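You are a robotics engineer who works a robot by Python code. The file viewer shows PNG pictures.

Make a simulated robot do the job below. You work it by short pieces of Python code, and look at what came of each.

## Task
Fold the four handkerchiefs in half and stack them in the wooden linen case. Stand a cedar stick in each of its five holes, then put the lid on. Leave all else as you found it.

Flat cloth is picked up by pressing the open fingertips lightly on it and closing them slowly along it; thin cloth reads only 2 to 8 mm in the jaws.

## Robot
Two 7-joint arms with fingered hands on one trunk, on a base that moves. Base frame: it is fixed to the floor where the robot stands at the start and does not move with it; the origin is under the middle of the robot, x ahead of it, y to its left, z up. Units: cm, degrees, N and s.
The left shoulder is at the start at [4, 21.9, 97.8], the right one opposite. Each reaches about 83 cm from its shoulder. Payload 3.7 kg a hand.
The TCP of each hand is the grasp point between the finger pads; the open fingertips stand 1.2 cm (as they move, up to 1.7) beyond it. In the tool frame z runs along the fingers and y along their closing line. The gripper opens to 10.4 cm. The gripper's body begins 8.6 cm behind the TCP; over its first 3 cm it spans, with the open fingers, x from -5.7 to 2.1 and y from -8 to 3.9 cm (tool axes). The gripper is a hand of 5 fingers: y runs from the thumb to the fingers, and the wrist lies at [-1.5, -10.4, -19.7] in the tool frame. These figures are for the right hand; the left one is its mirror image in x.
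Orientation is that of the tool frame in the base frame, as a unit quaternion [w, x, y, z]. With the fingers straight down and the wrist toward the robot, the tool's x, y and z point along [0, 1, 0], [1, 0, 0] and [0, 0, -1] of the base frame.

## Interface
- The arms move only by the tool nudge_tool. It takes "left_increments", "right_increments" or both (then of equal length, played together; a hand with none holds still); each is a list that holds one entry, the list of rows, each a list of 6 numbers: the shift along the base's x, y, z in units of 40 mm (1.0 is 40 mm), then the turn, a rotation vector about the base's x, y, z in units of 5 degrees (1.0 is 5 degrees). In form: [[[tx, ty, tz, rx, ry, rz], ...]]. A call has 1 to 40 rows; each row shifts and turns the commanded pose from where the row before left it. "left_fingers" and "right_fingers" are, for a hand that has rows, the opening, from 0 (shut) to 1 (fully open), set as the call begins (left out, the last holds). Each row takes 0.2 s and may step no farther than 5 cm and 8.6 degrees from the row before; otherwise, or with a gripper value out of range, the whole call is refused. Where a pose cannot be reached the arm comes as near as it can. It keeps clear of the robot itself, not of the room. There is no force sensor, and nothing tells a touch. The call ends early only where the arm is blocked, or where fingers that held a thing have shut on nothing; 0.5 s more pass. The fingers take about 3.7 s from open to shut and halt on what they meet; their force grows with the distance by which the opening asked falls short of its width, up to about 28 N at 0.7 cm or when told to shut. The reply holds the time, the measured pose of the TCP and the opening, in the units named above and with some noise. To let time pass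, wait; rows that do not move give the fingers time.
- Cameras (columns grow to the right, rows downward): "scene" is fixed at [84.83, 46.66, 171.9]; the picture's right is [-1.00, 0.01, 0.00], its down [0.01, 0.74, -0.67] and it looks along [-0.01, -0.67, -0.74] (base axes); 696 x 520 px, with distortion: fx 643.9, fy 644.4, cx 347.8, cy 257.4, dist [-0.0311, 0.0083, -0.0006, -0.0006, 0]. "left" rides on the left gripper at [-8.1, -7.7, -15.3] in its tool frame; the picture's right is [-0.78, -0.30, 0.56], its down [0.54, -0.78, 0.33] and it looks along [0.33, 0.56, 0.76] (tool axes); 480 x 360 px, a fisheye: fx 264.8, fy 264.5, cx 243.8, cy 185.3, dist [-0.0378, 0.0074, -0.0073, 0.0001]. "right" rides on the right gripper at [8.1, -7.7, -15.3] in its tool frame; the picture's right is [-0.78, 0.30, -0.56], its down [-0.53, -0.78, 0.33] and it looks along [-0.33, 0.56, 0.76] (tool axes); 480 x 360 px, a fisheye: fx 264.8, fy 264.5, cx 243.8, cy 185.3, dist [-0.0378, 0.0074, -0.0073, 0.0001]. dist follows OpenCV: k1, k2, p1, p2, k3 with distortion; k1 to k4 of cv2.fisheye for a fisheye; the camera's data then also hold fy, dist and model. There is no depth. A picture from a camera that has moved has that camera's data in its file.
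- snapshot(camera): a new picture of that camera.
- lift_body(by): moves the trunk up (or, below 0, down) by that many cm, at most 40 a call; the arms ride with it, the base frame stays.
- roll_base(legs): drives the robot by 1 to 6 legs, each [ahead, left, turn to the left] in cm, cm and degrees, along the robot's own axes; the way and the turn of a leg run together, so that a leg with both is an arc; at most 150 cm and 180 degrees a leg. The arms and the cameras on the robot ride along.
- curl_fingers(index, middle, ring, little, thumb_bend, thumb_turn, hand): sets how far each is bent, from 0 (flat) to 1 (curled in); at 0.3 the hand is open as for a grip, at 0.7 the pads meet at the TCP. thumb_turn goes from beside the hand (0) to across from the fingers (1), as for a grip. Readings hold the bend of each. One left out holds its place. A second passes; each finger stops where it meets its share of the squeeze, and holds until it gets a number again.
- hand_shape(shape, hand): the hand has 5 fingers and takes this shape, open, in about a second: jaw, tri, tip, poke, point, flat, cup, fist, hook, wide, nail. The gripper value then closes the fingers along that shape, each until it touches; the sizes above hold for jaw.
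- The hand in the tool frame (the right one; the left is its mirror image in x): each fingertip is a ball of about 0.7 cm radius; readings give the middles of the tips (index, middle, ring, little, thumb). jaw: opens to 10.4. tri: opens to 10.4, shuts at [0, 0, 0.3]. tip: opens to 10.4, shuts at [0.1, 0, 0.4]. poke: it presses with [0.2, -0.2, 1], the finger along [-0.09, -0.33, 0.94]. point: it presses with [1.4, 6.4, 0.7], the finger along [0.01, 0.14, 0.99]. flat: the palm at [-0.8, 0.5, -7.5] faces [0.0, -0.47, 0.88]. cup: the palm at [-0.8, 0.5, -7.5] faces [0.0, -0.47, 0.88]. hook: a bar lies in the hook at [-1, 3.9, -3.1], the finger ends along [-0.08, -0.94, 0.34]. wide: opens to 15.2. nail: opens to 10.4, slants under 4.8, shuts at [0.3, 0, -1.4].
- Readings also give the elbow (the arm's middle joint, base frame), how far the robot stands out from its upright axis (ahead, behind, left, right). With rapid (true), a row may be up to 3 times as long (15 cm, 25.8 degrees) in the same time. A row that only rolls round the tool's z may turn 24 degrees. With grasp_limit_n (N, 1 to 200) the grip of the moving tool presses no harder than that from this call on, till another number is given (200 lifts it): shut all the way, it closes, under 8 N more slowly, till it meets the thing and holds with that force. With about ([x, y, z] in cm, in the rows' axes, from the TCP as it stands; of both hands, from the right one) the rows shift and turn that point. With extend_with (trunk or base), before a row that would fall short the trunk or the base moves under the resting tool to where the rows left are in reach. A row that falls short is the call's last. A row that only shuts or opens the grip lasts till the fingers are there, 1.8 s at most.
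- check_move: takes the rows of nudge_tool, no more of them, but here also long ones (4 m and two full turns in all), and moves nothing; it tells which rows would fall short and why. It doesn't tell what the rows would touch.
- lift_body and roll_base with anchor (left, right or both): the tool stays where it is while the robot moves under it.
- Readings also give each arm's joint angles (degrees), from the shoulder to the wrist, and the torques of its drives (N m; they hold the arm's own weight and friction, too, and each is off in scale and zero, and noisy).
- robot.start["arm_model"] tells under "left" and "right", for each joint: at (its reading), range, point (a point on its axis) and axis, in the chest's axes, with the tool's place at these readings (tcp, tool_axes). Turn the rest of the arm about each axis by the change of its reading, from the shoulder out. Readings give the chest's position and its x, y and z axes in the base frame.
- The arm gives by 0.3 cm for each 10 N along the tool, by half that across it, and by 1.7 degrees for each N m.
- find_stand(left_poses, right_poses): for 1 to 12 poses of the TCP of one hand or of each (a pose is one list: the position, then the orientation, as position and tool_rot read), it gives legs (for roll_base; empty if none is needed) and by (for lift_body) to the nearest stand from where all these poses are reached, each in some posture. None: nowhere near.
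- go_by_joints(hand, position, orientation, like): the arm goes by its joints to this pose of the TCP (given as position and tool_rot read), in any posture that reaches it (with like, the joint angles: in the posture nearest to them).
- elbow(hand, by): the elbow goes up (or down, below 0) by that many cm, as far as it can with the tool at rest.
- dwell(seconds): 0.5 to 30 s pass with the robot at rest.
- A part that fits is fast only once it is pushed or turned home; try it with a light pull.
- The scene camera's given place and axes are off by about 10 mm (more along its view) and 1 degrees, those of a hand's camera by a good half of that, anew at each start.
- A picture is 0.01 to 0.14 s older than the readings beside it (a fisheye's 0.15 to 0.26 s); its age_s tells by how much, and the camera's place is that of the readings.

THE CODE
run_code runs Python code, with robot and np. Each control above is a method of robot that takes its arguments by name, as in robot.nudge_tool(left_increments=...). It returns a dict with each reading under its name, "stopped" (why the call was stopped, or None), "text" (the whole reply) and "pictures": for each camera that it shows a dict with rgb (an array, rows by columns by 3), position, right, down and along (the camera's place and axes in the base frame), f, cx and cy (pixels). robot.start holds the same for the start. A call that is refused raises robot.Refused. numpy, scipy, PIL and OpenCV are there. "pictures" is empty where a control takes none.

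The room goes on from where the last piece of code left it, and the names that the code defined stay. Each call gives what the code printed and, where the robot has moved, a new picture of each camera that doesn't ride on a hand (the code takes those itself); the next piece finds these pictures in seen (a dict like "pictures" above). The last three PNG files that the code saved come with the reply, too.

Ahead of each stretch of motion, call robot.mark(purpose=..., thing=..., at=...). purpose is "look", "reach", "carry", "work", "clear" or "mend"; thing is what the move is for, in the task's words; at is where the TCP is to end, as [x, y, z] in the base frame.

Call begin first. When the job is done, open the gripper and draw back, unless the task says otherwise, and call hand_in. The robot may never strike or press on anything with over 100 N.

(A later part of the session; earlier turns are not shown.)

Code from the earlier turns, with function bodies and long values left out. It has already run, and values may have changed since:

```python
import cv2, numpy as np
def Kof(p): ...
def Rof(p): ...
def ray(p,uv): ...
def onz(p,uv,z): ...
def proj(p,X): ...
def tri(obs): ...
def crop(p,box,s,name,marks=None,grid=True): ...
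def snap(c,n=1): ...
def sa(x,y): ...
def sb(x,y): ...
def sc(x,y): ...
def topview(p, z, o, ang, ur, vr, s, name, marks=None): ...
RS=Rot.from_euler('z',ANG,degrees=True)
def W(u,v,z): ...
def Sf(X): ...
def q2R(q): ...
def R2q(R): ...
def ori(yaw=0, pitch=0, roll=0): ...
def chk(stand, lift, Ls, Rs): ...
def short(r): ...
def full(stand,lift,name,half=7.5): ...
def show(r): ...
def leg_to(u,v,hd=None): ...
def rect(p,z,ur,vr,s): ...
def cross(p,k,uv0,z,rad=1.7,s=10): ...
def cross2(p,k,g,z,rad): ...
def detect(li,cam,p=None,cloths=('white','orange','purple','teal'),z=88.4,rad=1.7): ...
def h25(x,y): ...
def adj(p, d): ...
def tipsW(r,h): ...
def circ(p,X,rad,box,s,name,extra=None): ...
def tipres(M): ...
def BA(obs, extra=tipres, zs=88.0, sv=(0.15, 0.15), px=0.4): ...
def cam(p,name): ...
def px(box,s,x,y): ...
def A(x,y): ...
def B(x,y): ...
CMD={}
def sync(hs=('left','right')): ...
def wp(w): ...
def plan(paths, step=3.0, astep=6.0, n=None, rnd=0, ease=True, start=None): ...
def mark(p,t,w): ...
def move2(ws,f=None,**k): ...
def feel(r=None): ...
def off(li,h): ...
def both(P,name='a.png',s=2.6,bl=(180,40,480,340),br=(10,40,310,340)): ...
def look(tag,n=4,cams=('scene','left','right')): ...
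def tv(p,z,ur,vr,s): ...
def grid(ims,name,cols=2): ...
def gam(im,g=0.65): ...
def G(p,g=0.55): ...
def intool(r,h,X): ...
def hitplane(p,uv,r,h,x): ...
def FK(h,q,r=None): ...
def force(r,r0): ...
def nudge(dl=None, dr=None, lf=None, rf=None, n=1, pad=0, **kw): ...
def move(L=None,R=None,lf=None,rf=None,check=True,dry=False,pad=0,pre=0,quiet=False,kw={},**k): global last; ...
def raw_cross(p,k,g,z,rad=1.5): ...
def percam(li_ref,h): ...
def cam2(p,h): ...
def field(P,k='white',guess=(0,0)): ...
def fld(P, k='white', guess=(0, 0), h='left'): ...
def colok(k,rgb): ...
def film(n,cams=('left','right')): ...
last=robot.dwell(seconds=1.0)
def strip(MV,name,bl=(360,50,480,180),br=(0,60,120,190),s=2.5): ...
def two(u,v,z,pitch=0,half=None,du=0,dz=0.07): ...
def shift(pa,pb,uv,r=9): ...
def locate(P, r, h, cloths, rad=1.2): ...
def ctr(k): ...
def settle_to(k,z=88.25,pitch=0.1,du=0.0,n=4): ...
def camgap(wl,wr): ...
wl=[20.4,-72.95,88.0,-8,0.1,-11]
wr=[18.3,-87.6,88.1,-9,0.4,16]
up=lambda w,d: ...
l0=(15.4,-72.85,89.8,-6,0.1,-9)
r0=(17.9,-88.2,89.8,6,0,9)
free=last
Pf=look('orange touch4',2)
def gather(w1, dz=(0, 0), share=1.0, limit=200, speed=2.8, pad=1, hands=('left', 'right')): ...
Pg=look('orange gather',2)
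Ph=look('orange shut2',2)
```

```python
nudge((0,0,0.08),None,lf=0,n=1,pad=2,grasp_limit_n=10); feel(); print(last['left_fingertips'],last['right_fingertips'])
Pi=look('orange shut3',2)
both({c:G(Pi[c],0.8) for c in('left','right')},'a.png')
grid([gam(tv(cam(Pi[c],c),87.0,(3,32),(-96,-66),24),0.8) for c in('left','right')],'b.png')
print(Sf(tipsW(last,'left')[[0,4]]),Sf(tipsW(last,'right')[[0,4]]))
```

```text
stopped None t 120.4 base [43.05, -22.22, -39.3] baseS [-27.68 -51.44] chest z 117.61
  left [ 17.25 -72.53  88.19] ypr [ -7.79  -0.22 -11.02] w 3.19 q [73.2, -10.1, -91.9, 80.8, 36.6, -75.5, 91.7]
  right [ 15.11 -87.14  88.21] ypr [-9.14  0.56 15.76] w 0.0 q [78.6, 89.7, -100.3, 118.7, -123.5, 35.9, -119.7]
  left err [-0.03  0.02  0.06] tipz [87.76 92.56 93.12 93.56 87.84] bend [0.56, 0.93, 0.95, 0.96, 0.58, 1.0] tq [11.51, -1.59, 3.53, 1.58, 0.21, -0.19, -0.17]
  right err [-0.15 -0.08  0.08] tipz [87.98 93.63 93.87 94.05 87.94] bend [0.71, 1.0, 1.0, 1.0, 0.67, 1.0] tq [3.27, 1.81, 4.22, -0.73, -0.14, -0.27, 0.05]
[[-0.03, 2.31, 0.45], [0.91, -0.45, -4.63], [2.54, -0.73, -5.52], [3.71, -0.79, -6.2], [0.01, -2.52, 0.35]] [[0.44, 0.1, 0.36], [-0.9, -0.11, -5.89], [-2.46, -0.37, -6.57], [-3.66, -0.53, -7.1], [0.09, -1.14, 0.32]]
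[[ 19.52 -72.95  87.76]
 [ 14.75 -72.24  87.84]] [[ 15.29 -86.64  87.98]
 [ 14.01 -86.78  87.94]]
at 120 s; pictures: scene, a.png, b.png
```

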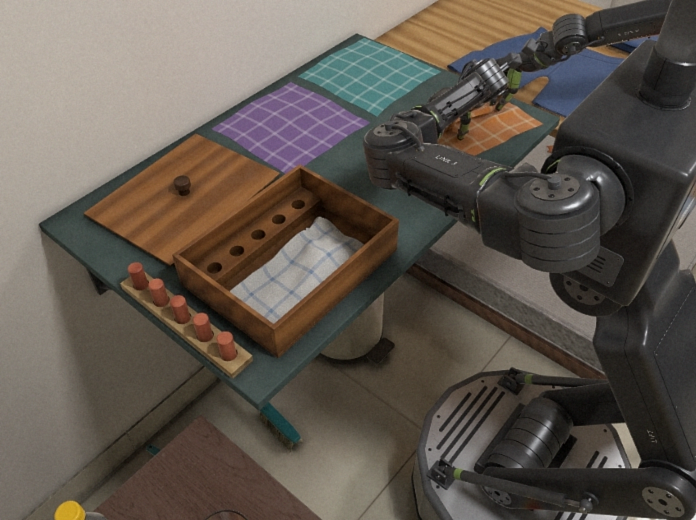

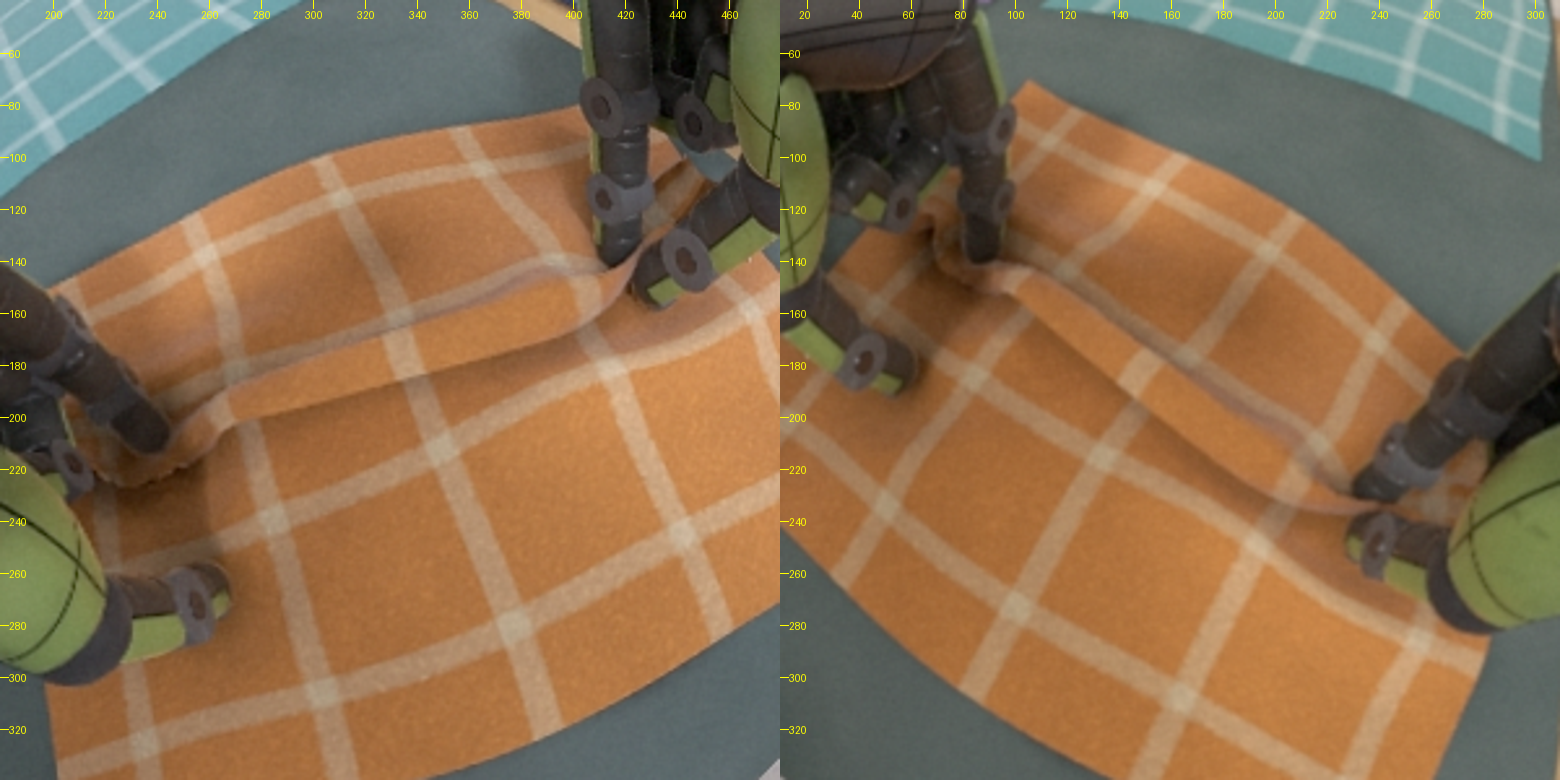

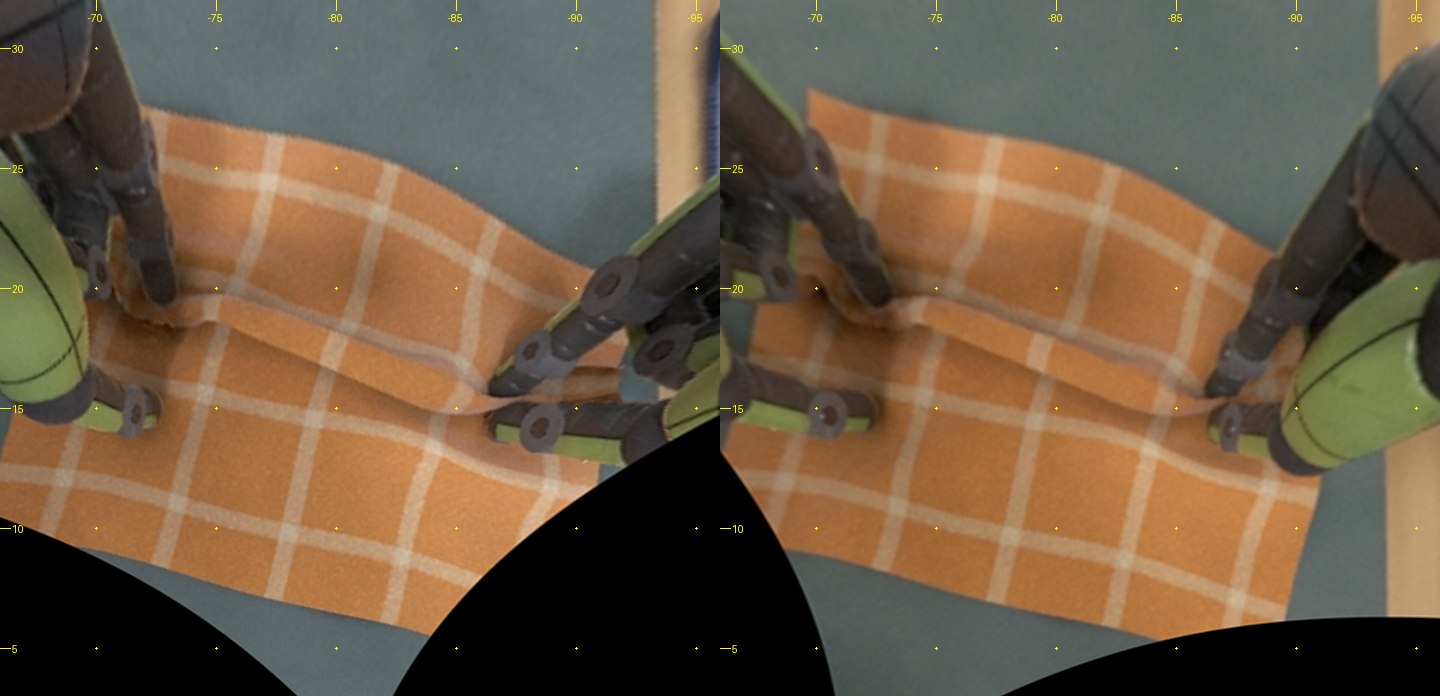

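```python
nudge((0,0,0.12),None,lf=0,n=1,pad=3,grasp_limit_n=10); feel(); print(last['left_fingertips'],last['right_fingertips'])
Pi=look('orange shut4',2)
both({c:G(Pi[c],0.8) for c in('left','right')},'a.png')
grid([gam(tv(cam(Pi[c],c),87.0,(3,32),(-96,-66),24),0.8) for c in('left','right')],'b.png')
print(Sf(tipsW(last,'left')[[0,4]]),Sf(tipsW(last,'right')[[0,4]]))
```

```text
stopped None t 121.2 base [43.05, -22.22, -39.3] baseS [-27.68 -51.44] chest z 117.61
  left [ 17.23 -72.52  88.18] ypr [ -7.8   -0.15 -10.87] w 3.38 q [73.2, -10.2, -91.8, 80.7, 36.8, -75.6, 91.6]
  right [ 15.12 -87.13  88.21] ypr [-9.14  0.56 15.76] w 0.0 q [78.6, 89.7, -100.3, 118.7, -123.5, 35.9, -119.7]
  left err [-0.04  0.02 -0.07] tipz [87.75 92.55 93.12 93.57 87.94] bend [0.56, 0.93, 0.95, 0.96, 0.57, 1.0] tq [12.81, -1.28, 4.42, 2.06, -0.31, -0.03, -0.08]
  right err [-0.14 -0.07  0.08] tipz [87.98 93.63 93.87 94.05 87.94] bend [0.71, 1.0, 1.0, 1.0, 0.67, 1.0] tq [3.05, 2.1, 3.98, -0.31, -0.18, -0.22, 0.07]
[[-0.03, 2.31, 0.45], [0.91, -0.45, -4.63], [2.54, -0.73, -5.52], [3.71, -0.79, -6.2], [-0.04, -2.64, 0.25]] [[0.44, 0.1, 0.36], [-0.9, -0.11, -5.89], [-2.46, -0.37, -6.57], [-3.66, -0.53, -7.1], [0.09, -1.14, 0.32]]
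[[ 19.51 -72.95  87.75]
 [ 14.61 -72.25  87.94]] [[ 15.29 -86.63  87.98]
 [ 14.01 -86.78  87.94]]
at 121 s; pictures: scene, a.png, b.png
```

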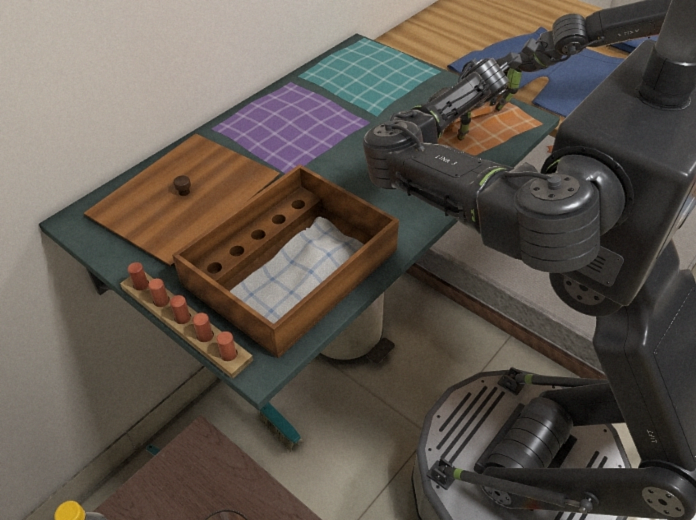

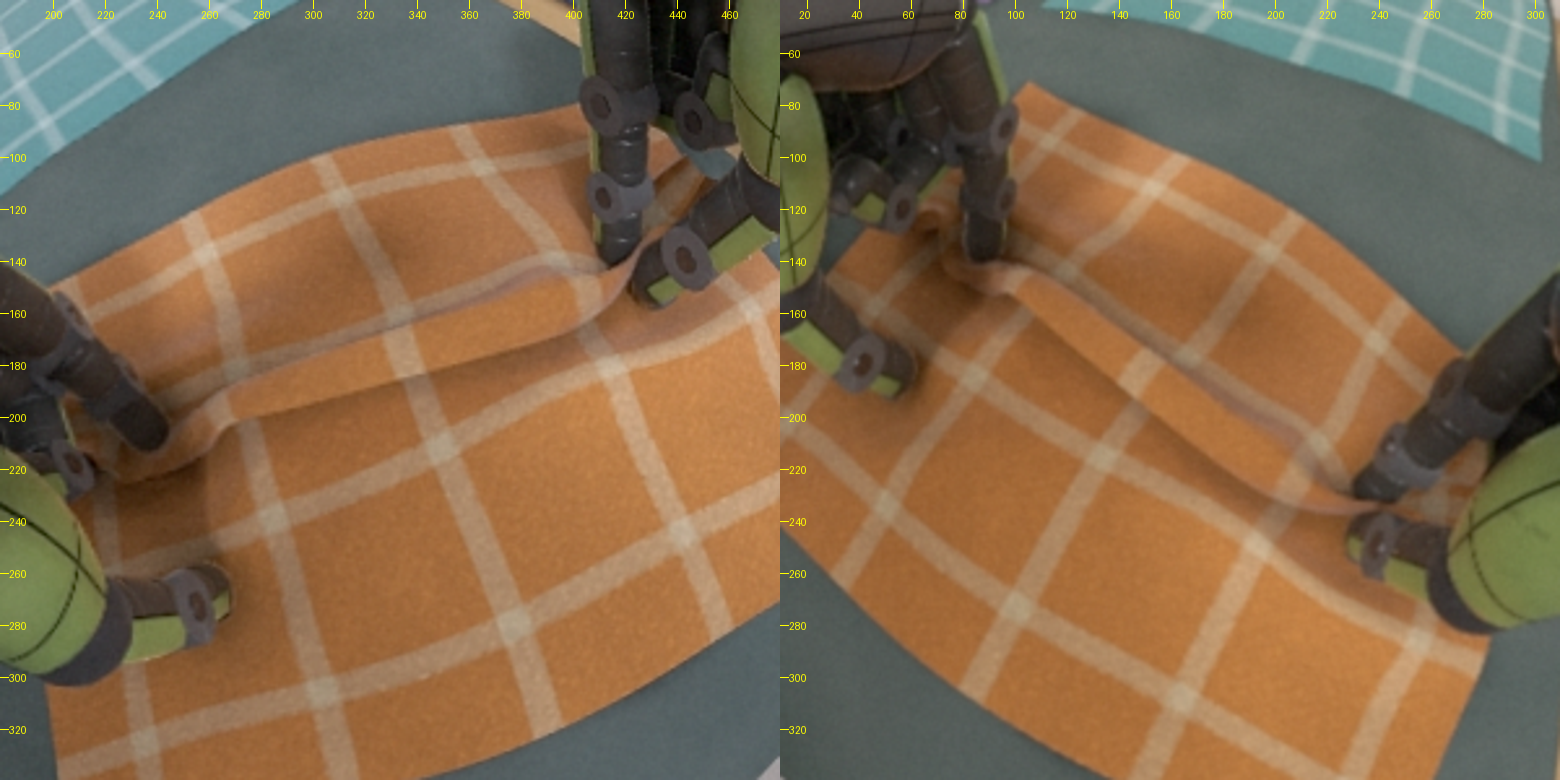

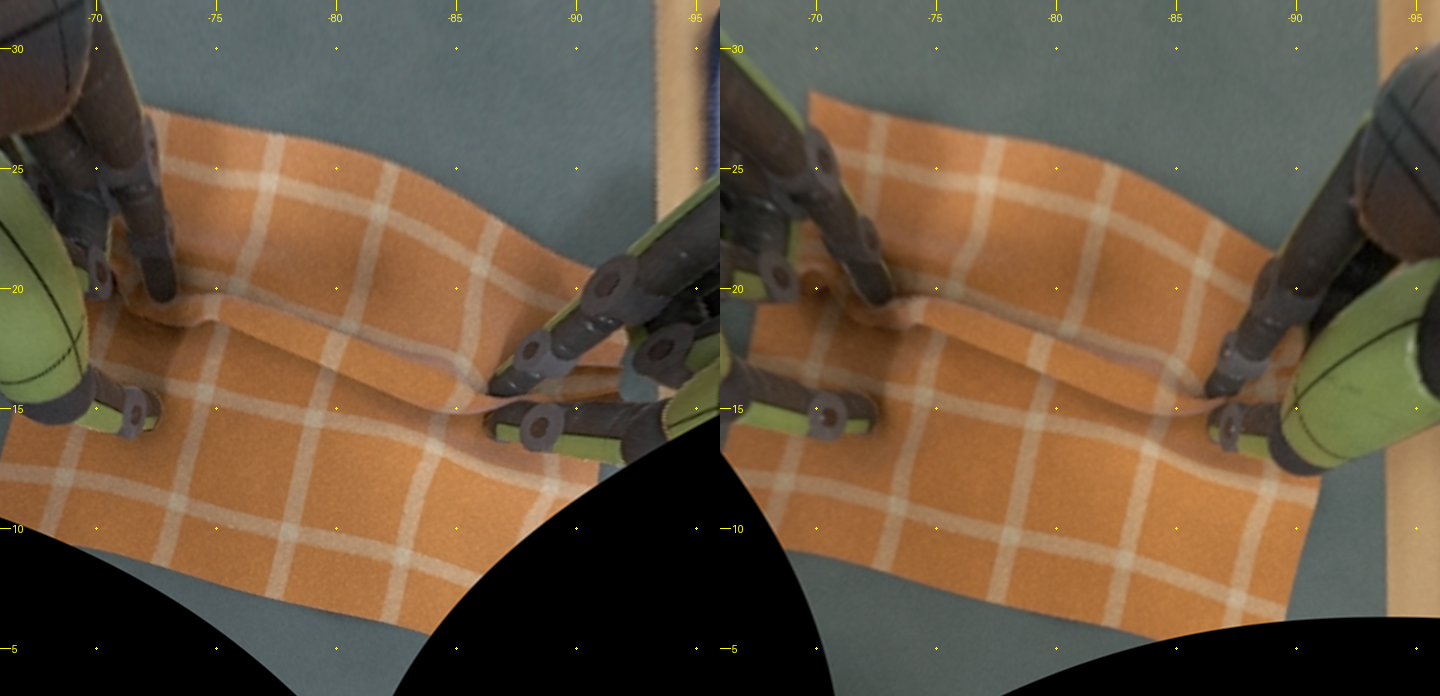

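```python
nudge((0,0,0.15),None,lf=0,n=2,pad=4,grasp_limit_n=10); feel(); print(last['left_fingertips'],last['right_fingertips'])
Pi=look('orange shut5',2)
both({c:G(Pi[c],0.8) for c in('left','right')},'a.png')
grid([gam(tv(cam(Pi[c],c),87.0,(3,32),(-96,-66),24),0.8) for c in('left','right')],'b.png')
print(Sf(tipsW(last,'left')[[0,4]]),Sf(tipsW(last,'right')[[0,4]]))
```

```text
stopped None t 122.5 base [43.05, -22.22, -39.3] baseS [-27.68 -51.44] chest z 117.61
  left [ 17.24 -72.5   88.3 ] ypr [ -7.8   -0.15 -10.87] w 3.38 q [73.3, -10.1, -91.7, 80.8, 36.8, -75.7, 91.6]
  right [ 15.12 -87.13  88.21] ypr [-9.14  0.56 15.76] w 0.0 q [78.6, 89.7, -100.3, 118.8, -123.5, 35.9, -119.7]
  left err [-0.04  0.04 -0.1 ] tipz [87.89 92.67 93.24 93.69 87.97] bend [0.56, 0.93, 0.95, 0.96, 0.57, 1.0] tq [14.05, -2.16, 5.23, 1.97, -0.65, 0.13, -0.03]
  right err [-0.14 -0.07  0.08] tipz [87.98 93.63 93.87 94.05 87.94] bend [0.71, 1.0, 1.0, 1.0, 0.67, 1.0] tq [3.03, 2.37, 4.38, -0.48, -0.17, -0.21, 0.03]
[[0.03, 2.5, 0.42], [0.91, -0.45, -4.63], [2.54, -0.73, -5.52], [3.71, -0.79, -6.2], [0.03, -2.52, 0.32]] [[0.44, 0.1, 0.36], [-0.9, -0.11, -5.89], [-2.46, -0.37, -6.57], [-3.66, -0.53, -7.1], [0.09, -1.14, 0.32]]
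[[ 19.71 -72.89  87.89]
 [ 14.74 -72.19  87.97]] [[ 15.29 -86.63  87.98]
 [ 14.01 -86.78  87.94]]
at 123 s; pictures: scene, a.png, b.png
```

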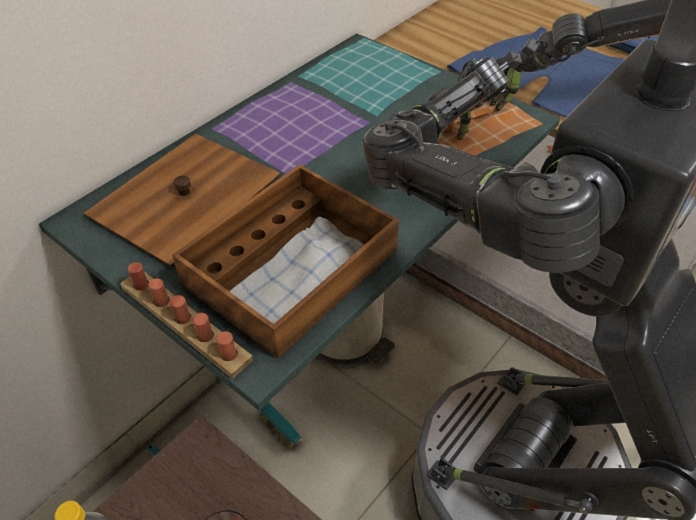

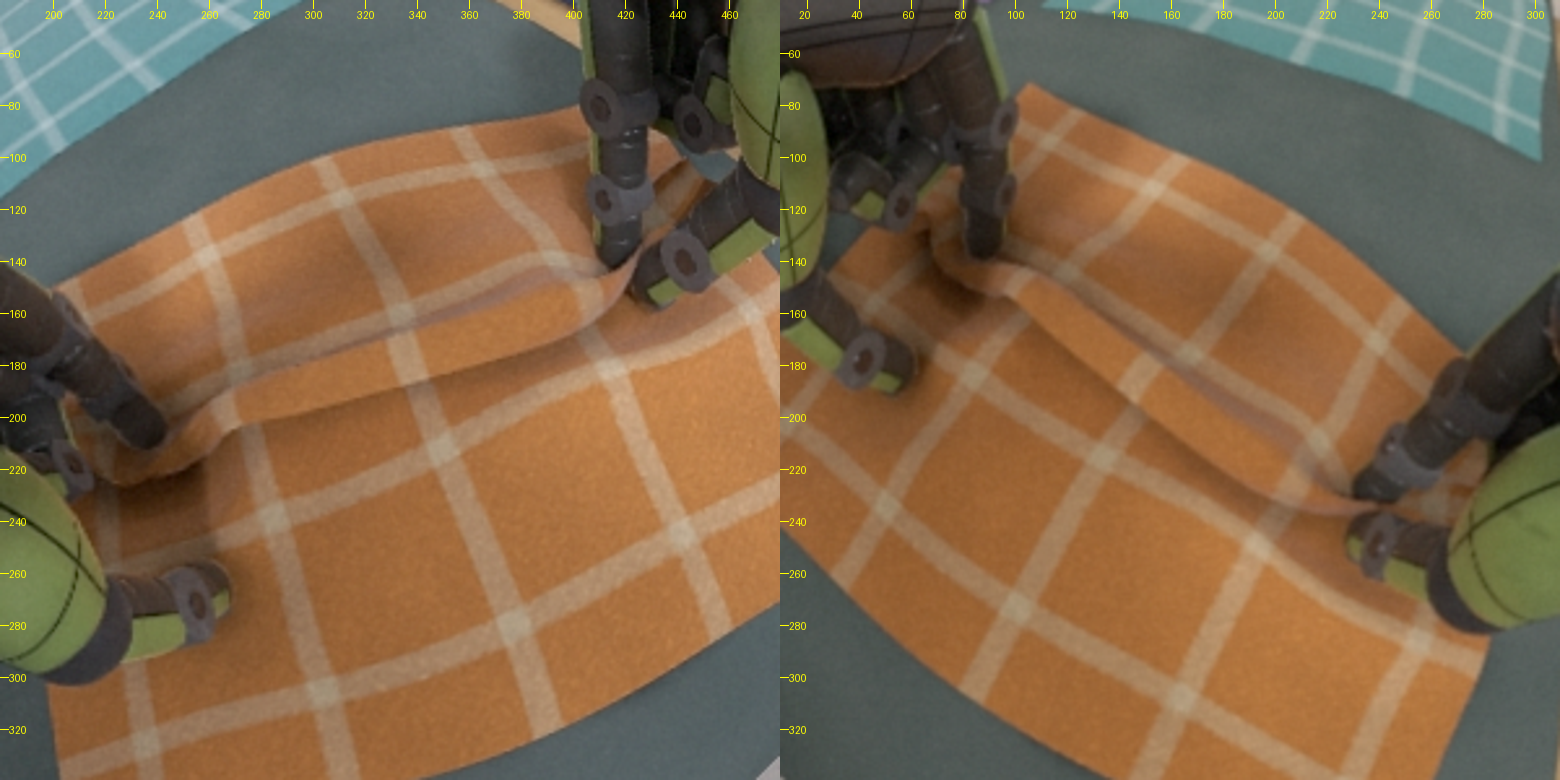

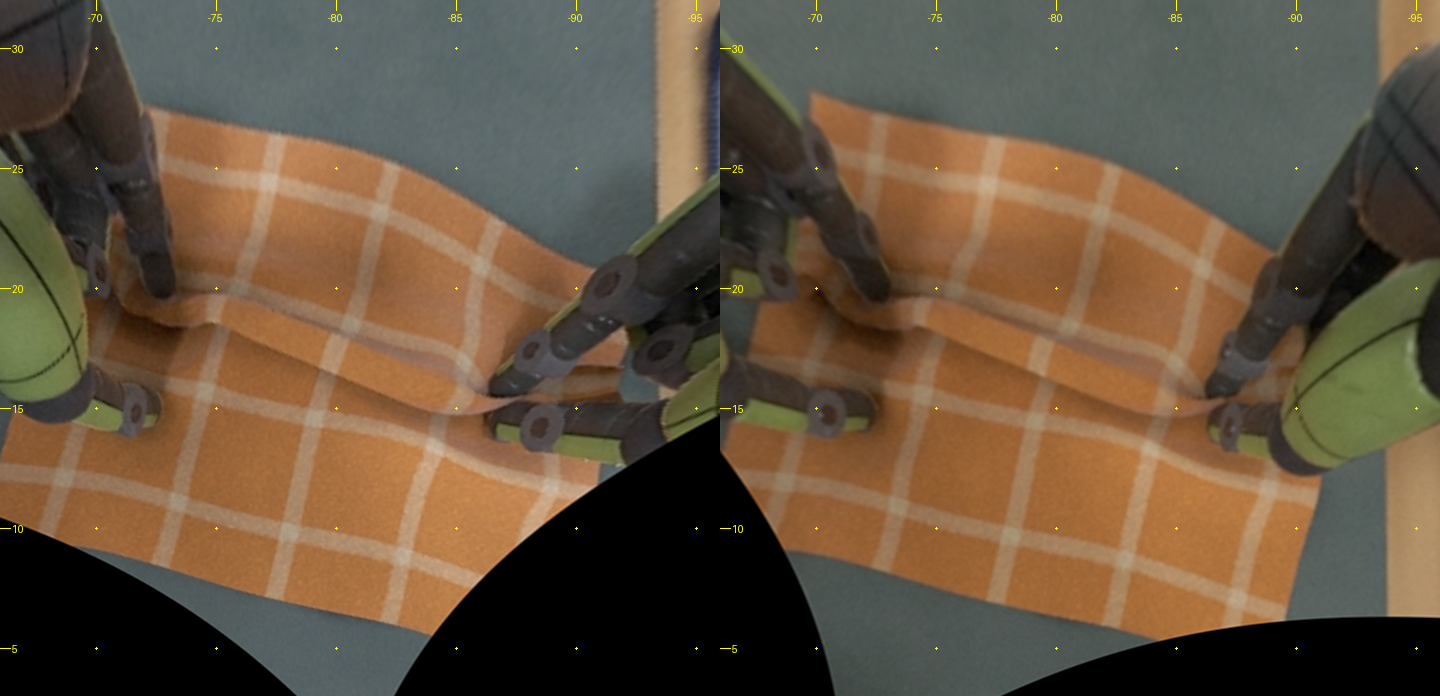

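```python
nudge((0,0,-0.24),None,n=1,pad=1)
nudge((0,0,0),None,lf=0.12,n=1,grasp_limit_n=10); feel(); print(last['left_fingertips'],last['right_fingertips'])
Pi=look('orange shut6',2)
both({c:G(Pi[c],0.8) for c in('left','right')},'a.png')
grid([gam(tv(cam(Pi[c],c),87.0,(3,32),(-96,-66),24),0.8) for c in('left','right')],'b.png')
print(Sf(tipsW(last,'left')[[0,4]]),Sf(tipsW(last,'right')[[0,4]]))
```

```text
stopped None t 123.6 base [43.05, -22.22, -39.3] baseS [-27.68 -51.44] chest z 117.61
  left [ 17.22 -72.55  88.18] ypr [ -7.9   -0.23 -11.02] w 3.46 q [73.1, -10.1, -91.8, 80.9, 36.6, -75.6, 91.7]
  right [ 15.12 -87.13  88.21] ypr [-9.14  0.56 15.76] w 0.0 q [78.6, 89.7, -100.3, 118.7, -123.5, 35.9, -119.6]
stopped None t 128.8 base [43.05, -22.22, -39.3] baseS [-27.68 -51.44] chest z 117.61
  left [ 17.19 -72.54  88.2 ] ypr [ -7.93   0.13 -11.  ] w 3.12 q [73.1, -10.2, -91.7, 80.7, 36.8, -75.6, 91.5]
  right [ 15.12 -87.13  88.21] ypr [-9.14  0.56 15.76] w 0.0 q [78.6, 89.7, -100.3, 118.7, -123.5, 35.9, -119.7]
  left err [-0.09  0.01  0.04] tipz [87.75 92.57 93.14 93.58 87.91] bend [0.56, 0.93, 0.95, 0.96, 0.59, 1.0] tq [12.89, -1.37, 4.19, 1.39, -0.31, -0.06, -0.15]
  right err [-0.14 -0.07  0.08] tipz [87.98 93.63 93.87 94.05 87.94] bend [0.71, 1.0, 1.0, 1.0, 0.67, 1.0] tq [3.05, 2.06, 4.46, -0.57, -0.14, -0.25, 0.06]
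[[0.02, 2.4, 0.45], [0.91, -0.45, -4.63], [2.54, -0.73, -5.52], [3.71, -0.79, -6.2], [-0.03, -2.53, 0.31]] [[0.44, 0.1, 0.36], [-0.9, -0.11, -5.89], [-2.46, -0.37, -6.57], [-3.66, -0.53, -7.1], [0.09, -1.14, 0.32]]
[[ 19.56 -72.93  87.75]
 [ 14.67 -72.27  87.91]] [[ 15.29 -86.63  87.98]
 [ 14.01 -86.78  87.94]]
at 129 s; pictures: scene, a.png, b.png
```

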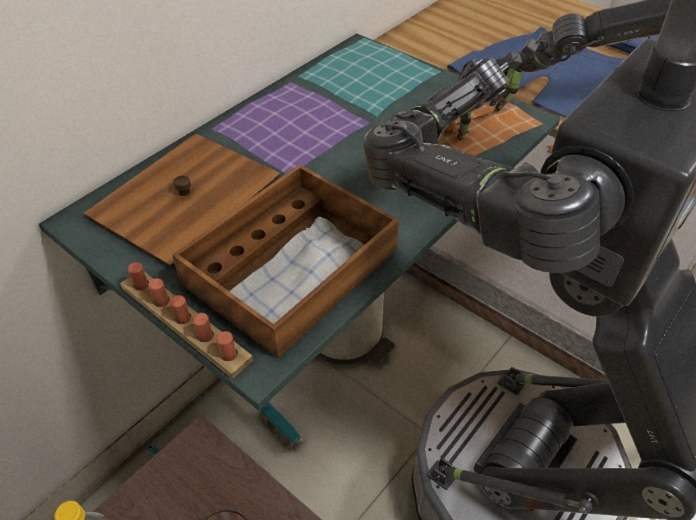

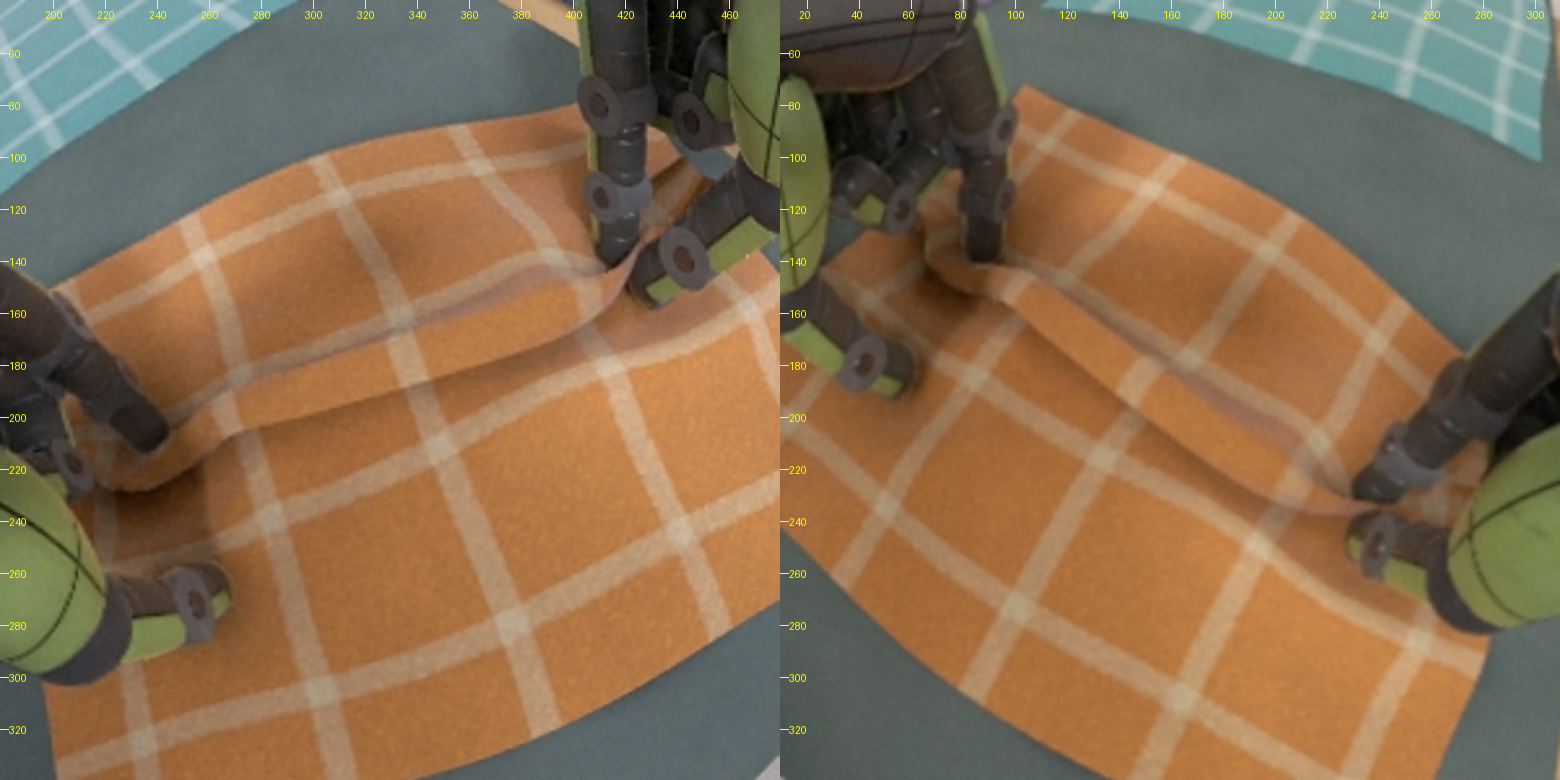

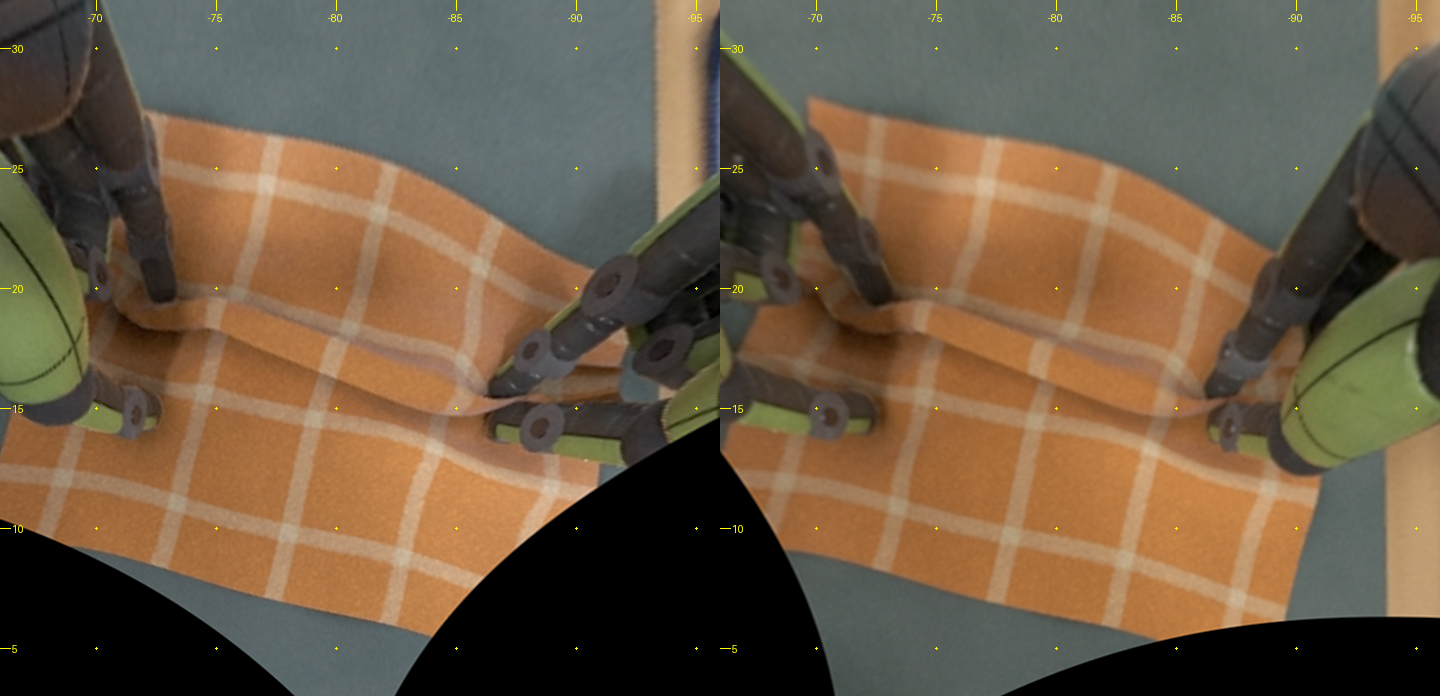

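```python
import inspect
P=look('orange stall')
from PIL import Image
im=np.hstack([np.array(Image.fromarray(np.uint8(P[c]['rgb'])).resize((960,720),Image.BICUBIC)) for c in('left','right')])
Image.fromarray(im).save('h.png')
Image.fromarray(np.uint8(P['scene']['rgb'])).resize((1392,1040),Image.BICUBIC).save('s.png')
```

```text
at 129 s; pictures: h.png, s.png
```

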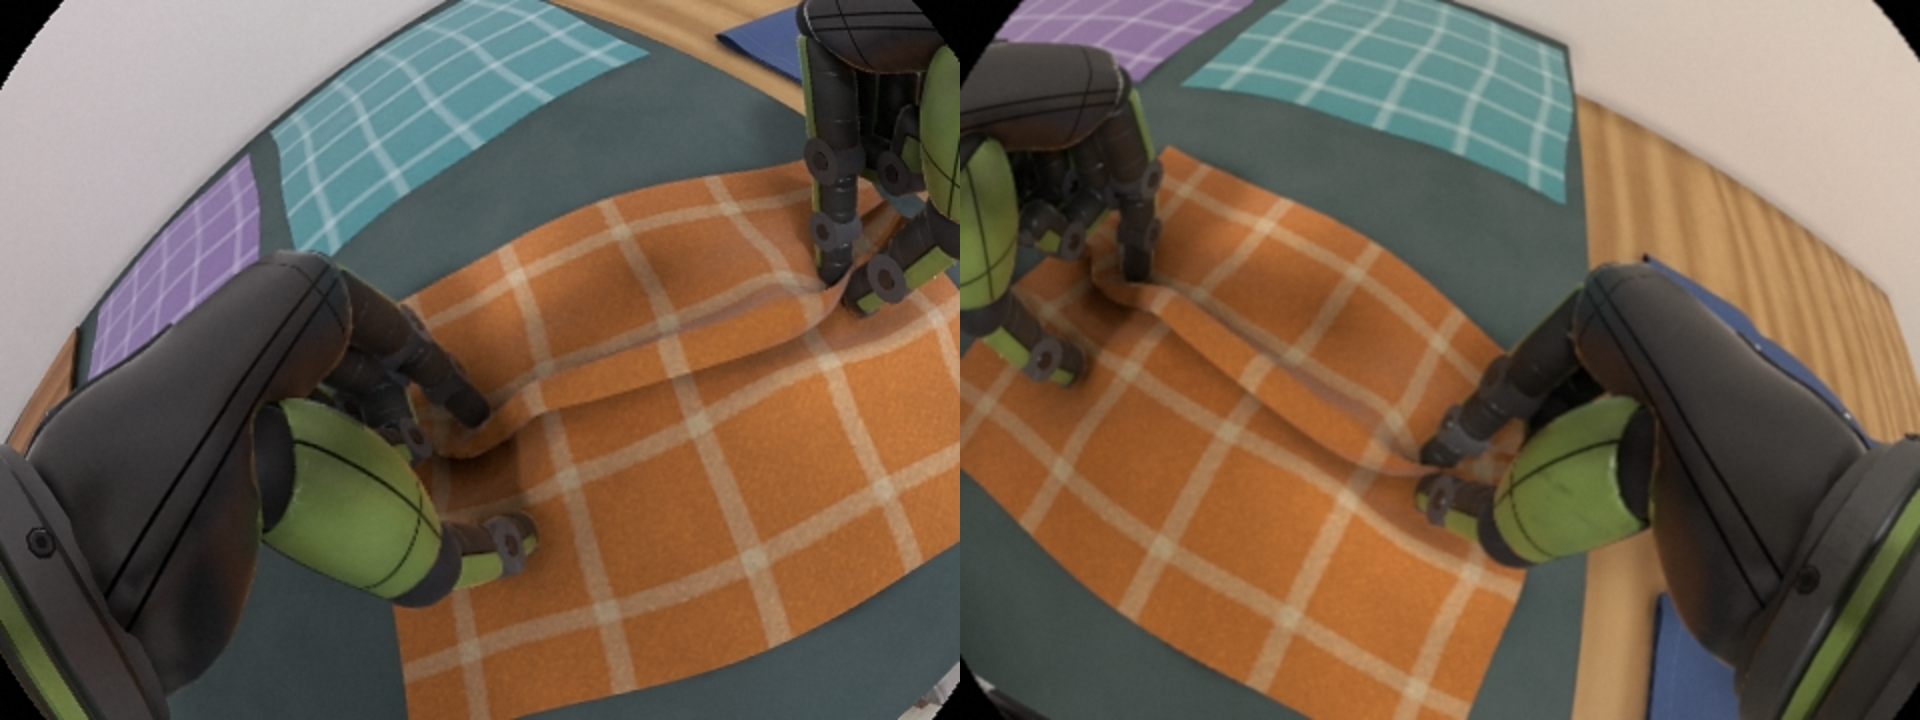

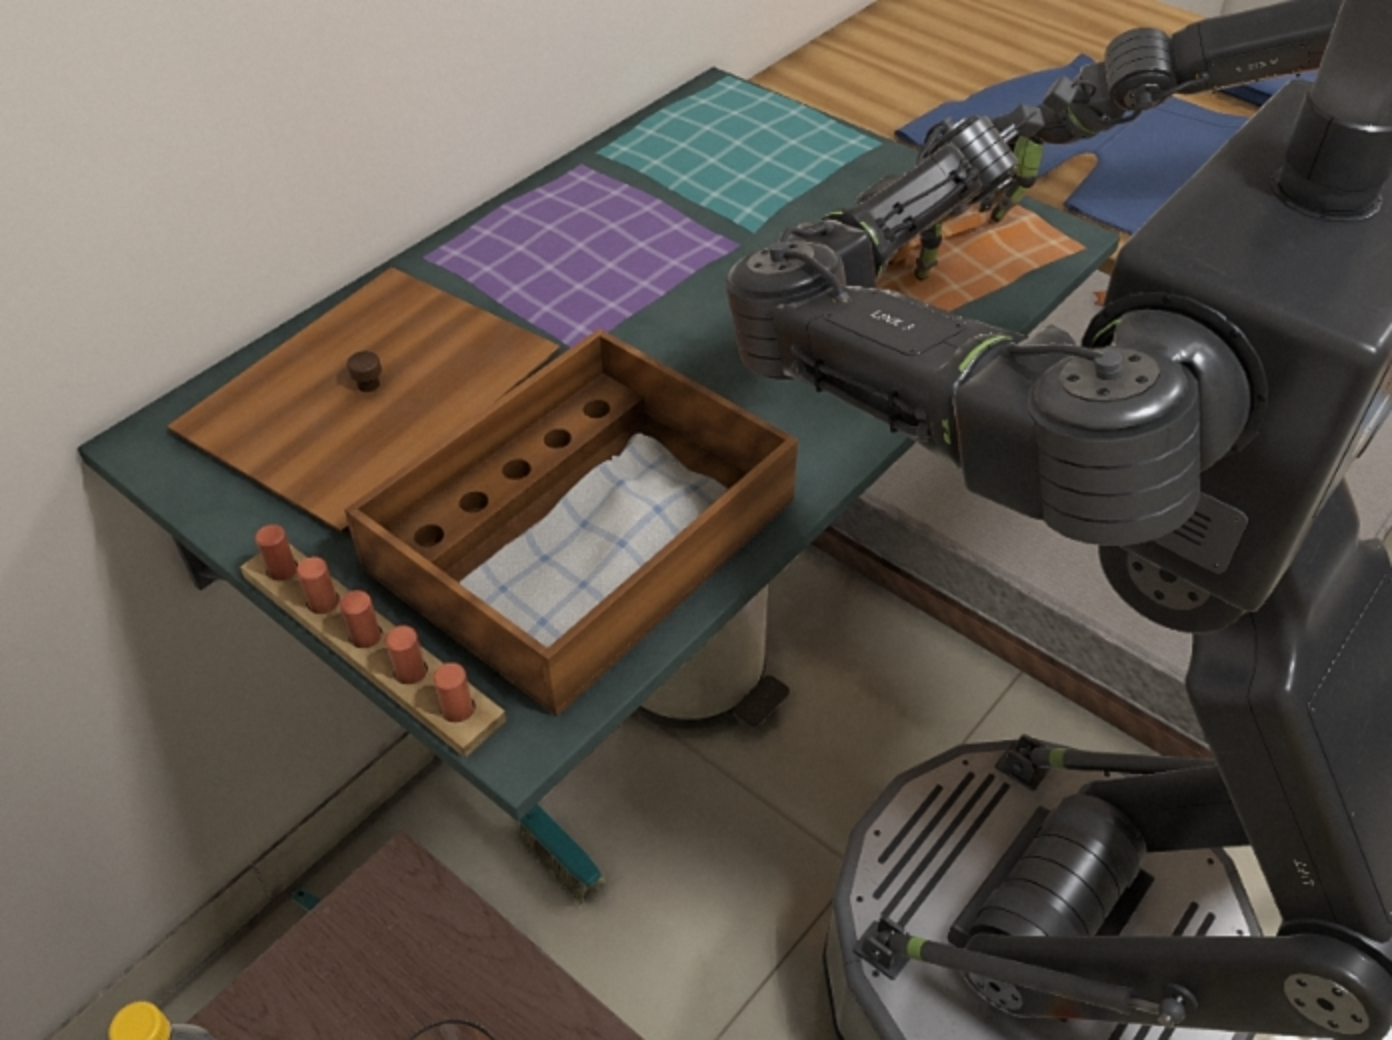

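```python
print(last['clock'])
mark('work','orange handkerchief',(17.2,-72.5,88.2))
r=nudge(dl=(0,0,-0.05),lf=0.10,n=4,pad=3,grasp_limit_n=200)
feel();force(last,free)
P=look('orange close');both(P)
```

```text
128.8
stopped None t 135.2 base [43.05, -22.22, -39.3] baseS [-27.68 -51.44] chest z 117.61
  left [ 17.23 -72.52  88.16] ypr [ -7.81  -0.   -10.93] w 3.46 q [73.1, -10.2, -91.7, 80.7, 36.7, -75.6, 91.6]
  right [ 15.12 -87.12  88.21] ypr [-9.14  0.56 15.76] w 0.0 q [78.6, 89.7, -100.3, 118.7, -123.5, 35.9, -119.7]
  left err [-0.04  0.02  0.05] tipz [87.71 92.53 93.1  93.54 87.86] bend [0.56, 0.93, 0.95, 0.96, 0.57, 1.0] tq [12.81, -1.8, 4.22, 1.63, -0.38, -0.02, -0.15]
  right err [-0.13 -0.06  0.08] tipz [87.98 93.63 93.87 94.05 87.94] bend [0.71, 1.0, 1.0, 1.0, 0.67, 1.0] tq [2.75, 2.42, 4.47, -0.51, -0.17, -0.15, -0.02]
left dtq [-1.87 -0.27 -0.64 -0.21  0.33 -0.2  -0.11] F 3.3 at y 0.3
right dtq [-1.77  0.77 -1.5   0.35 -0.12  0.43 -0.05] F 5.2 at y -5.6
at 135 s; pictures: scene, a.png
```

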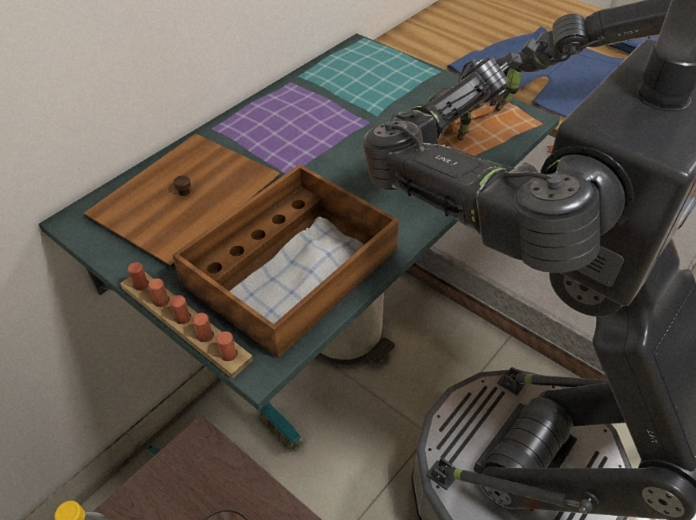

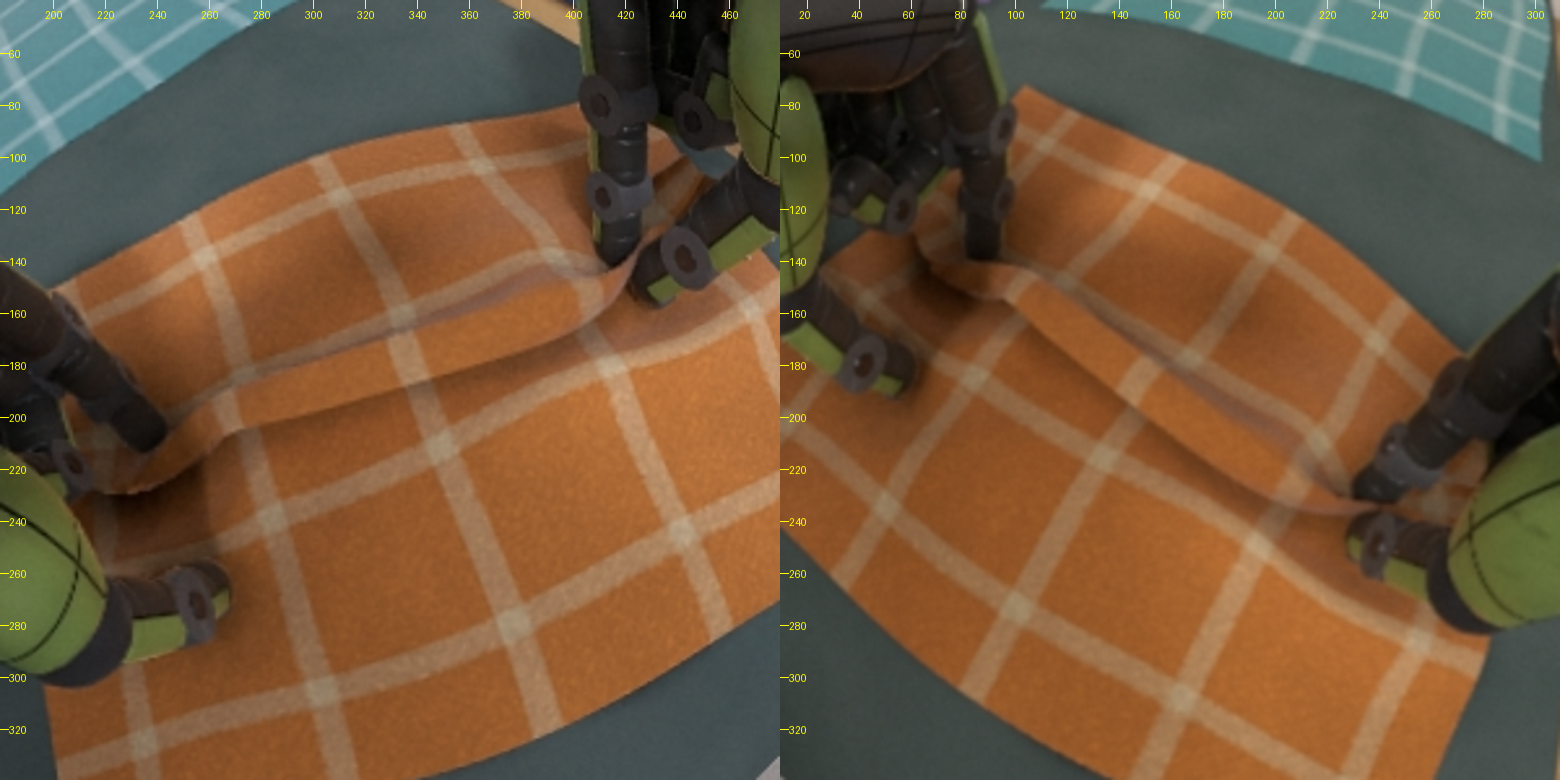

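```python
mark('mend','orange handkerchief',(17.2,-72.5,88.35))
r=nudge(dl=(0,0,0.25),lf=0.39,n=2,pad=1)
feel()
r=nudge(dl=(0,0,0.0),lf=0.12,n=5,pad=1)
feel();force(last,free)
P=look('orange close2');both(P)
```

```text
stopped None t 136.3 base [43.05, -22.22, -39.3] baseS [-27.68 -51.44] chest z 117.61
  left [ 17.24 -72.53  88.16] ypr [ -7.92  -0.01 -10.94] w 4.07 q [73.1, -10.2, -91.7, 80.7, 36.7, -75.6, 91.5]
  right [ 15.12 -87.12  88.21] ypr [-9.14  0.56 15.76] w 0.0 q [78.6, 89.7, -100.3, 118.8, -123.5, 35.9, -119.7]
  left err [-0.04  0.01 -0.2 ] tipz [87.76 92.53 93.1  93.54 87.87] bend [0.55, 0.93, 0.95, 0.96, 0.54, 1.0] tq [14.02, -1.46, 5.15, 1.81, -0.69, 0.02, 0.01]
  right err [-0.13 -0.06  0.08] tipz [87.98 93.63 93.87 94.05 87.94] bend [0.71, 1.0, 1.0, 1.0, 0.67, 1.0] tq [2.96, 2.34, 4.58, -0.93, -0.27, -0.25, 0.01]
stopped None t 138.3 base [43.05, -22.22, -39.3] baseS [-27.68 -51.44] chest z 117.61
  left [ 17.25 -72.55  88.27] ypr [ -7.91  -0.12 -10.98] w 0.87 q [73.2, -10.2, -91.6, 80.8, 36.8, -75.7, 91.5]
  right [ 15.12 -87.12  88.21] ypr [-9.14  0.56 15.76] w 0.0 q [78.6, 89.7, -100.3, 118.7, -123.5, 35.9, -119.7]
  left err [-0.02 -0.   -0.09] tipz [88.   93.6  94.06 94.21 88.07] bend [0.7, 0.99, 1.0, 1.0, 0.67, 1.0] tq [13.75, -2.24, 4.86, 2.0, -0.63, 0.12, -0.04]
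  right err [-0.13 -0.06  0.08] tipz [87.98 93.63 93.87 94.05 87.94] bend [0.71, 1.0, 1.0, 1.0, 0.67, 1.0] tq [2.91, 2.11, 4.43, -0.48, -0.21, -0.12, 0.01]
left dtq [-0.93 -0.71  0.    0.16  0.08 -0.06  0.  ] F 0.9 at y -0.0
right dtq [-1.61  0.46 -1.54  0.38 -0.16  0.46 -0.02] F 5.5 at y -6.3
at 138 s; pictures: scene, a.png
```

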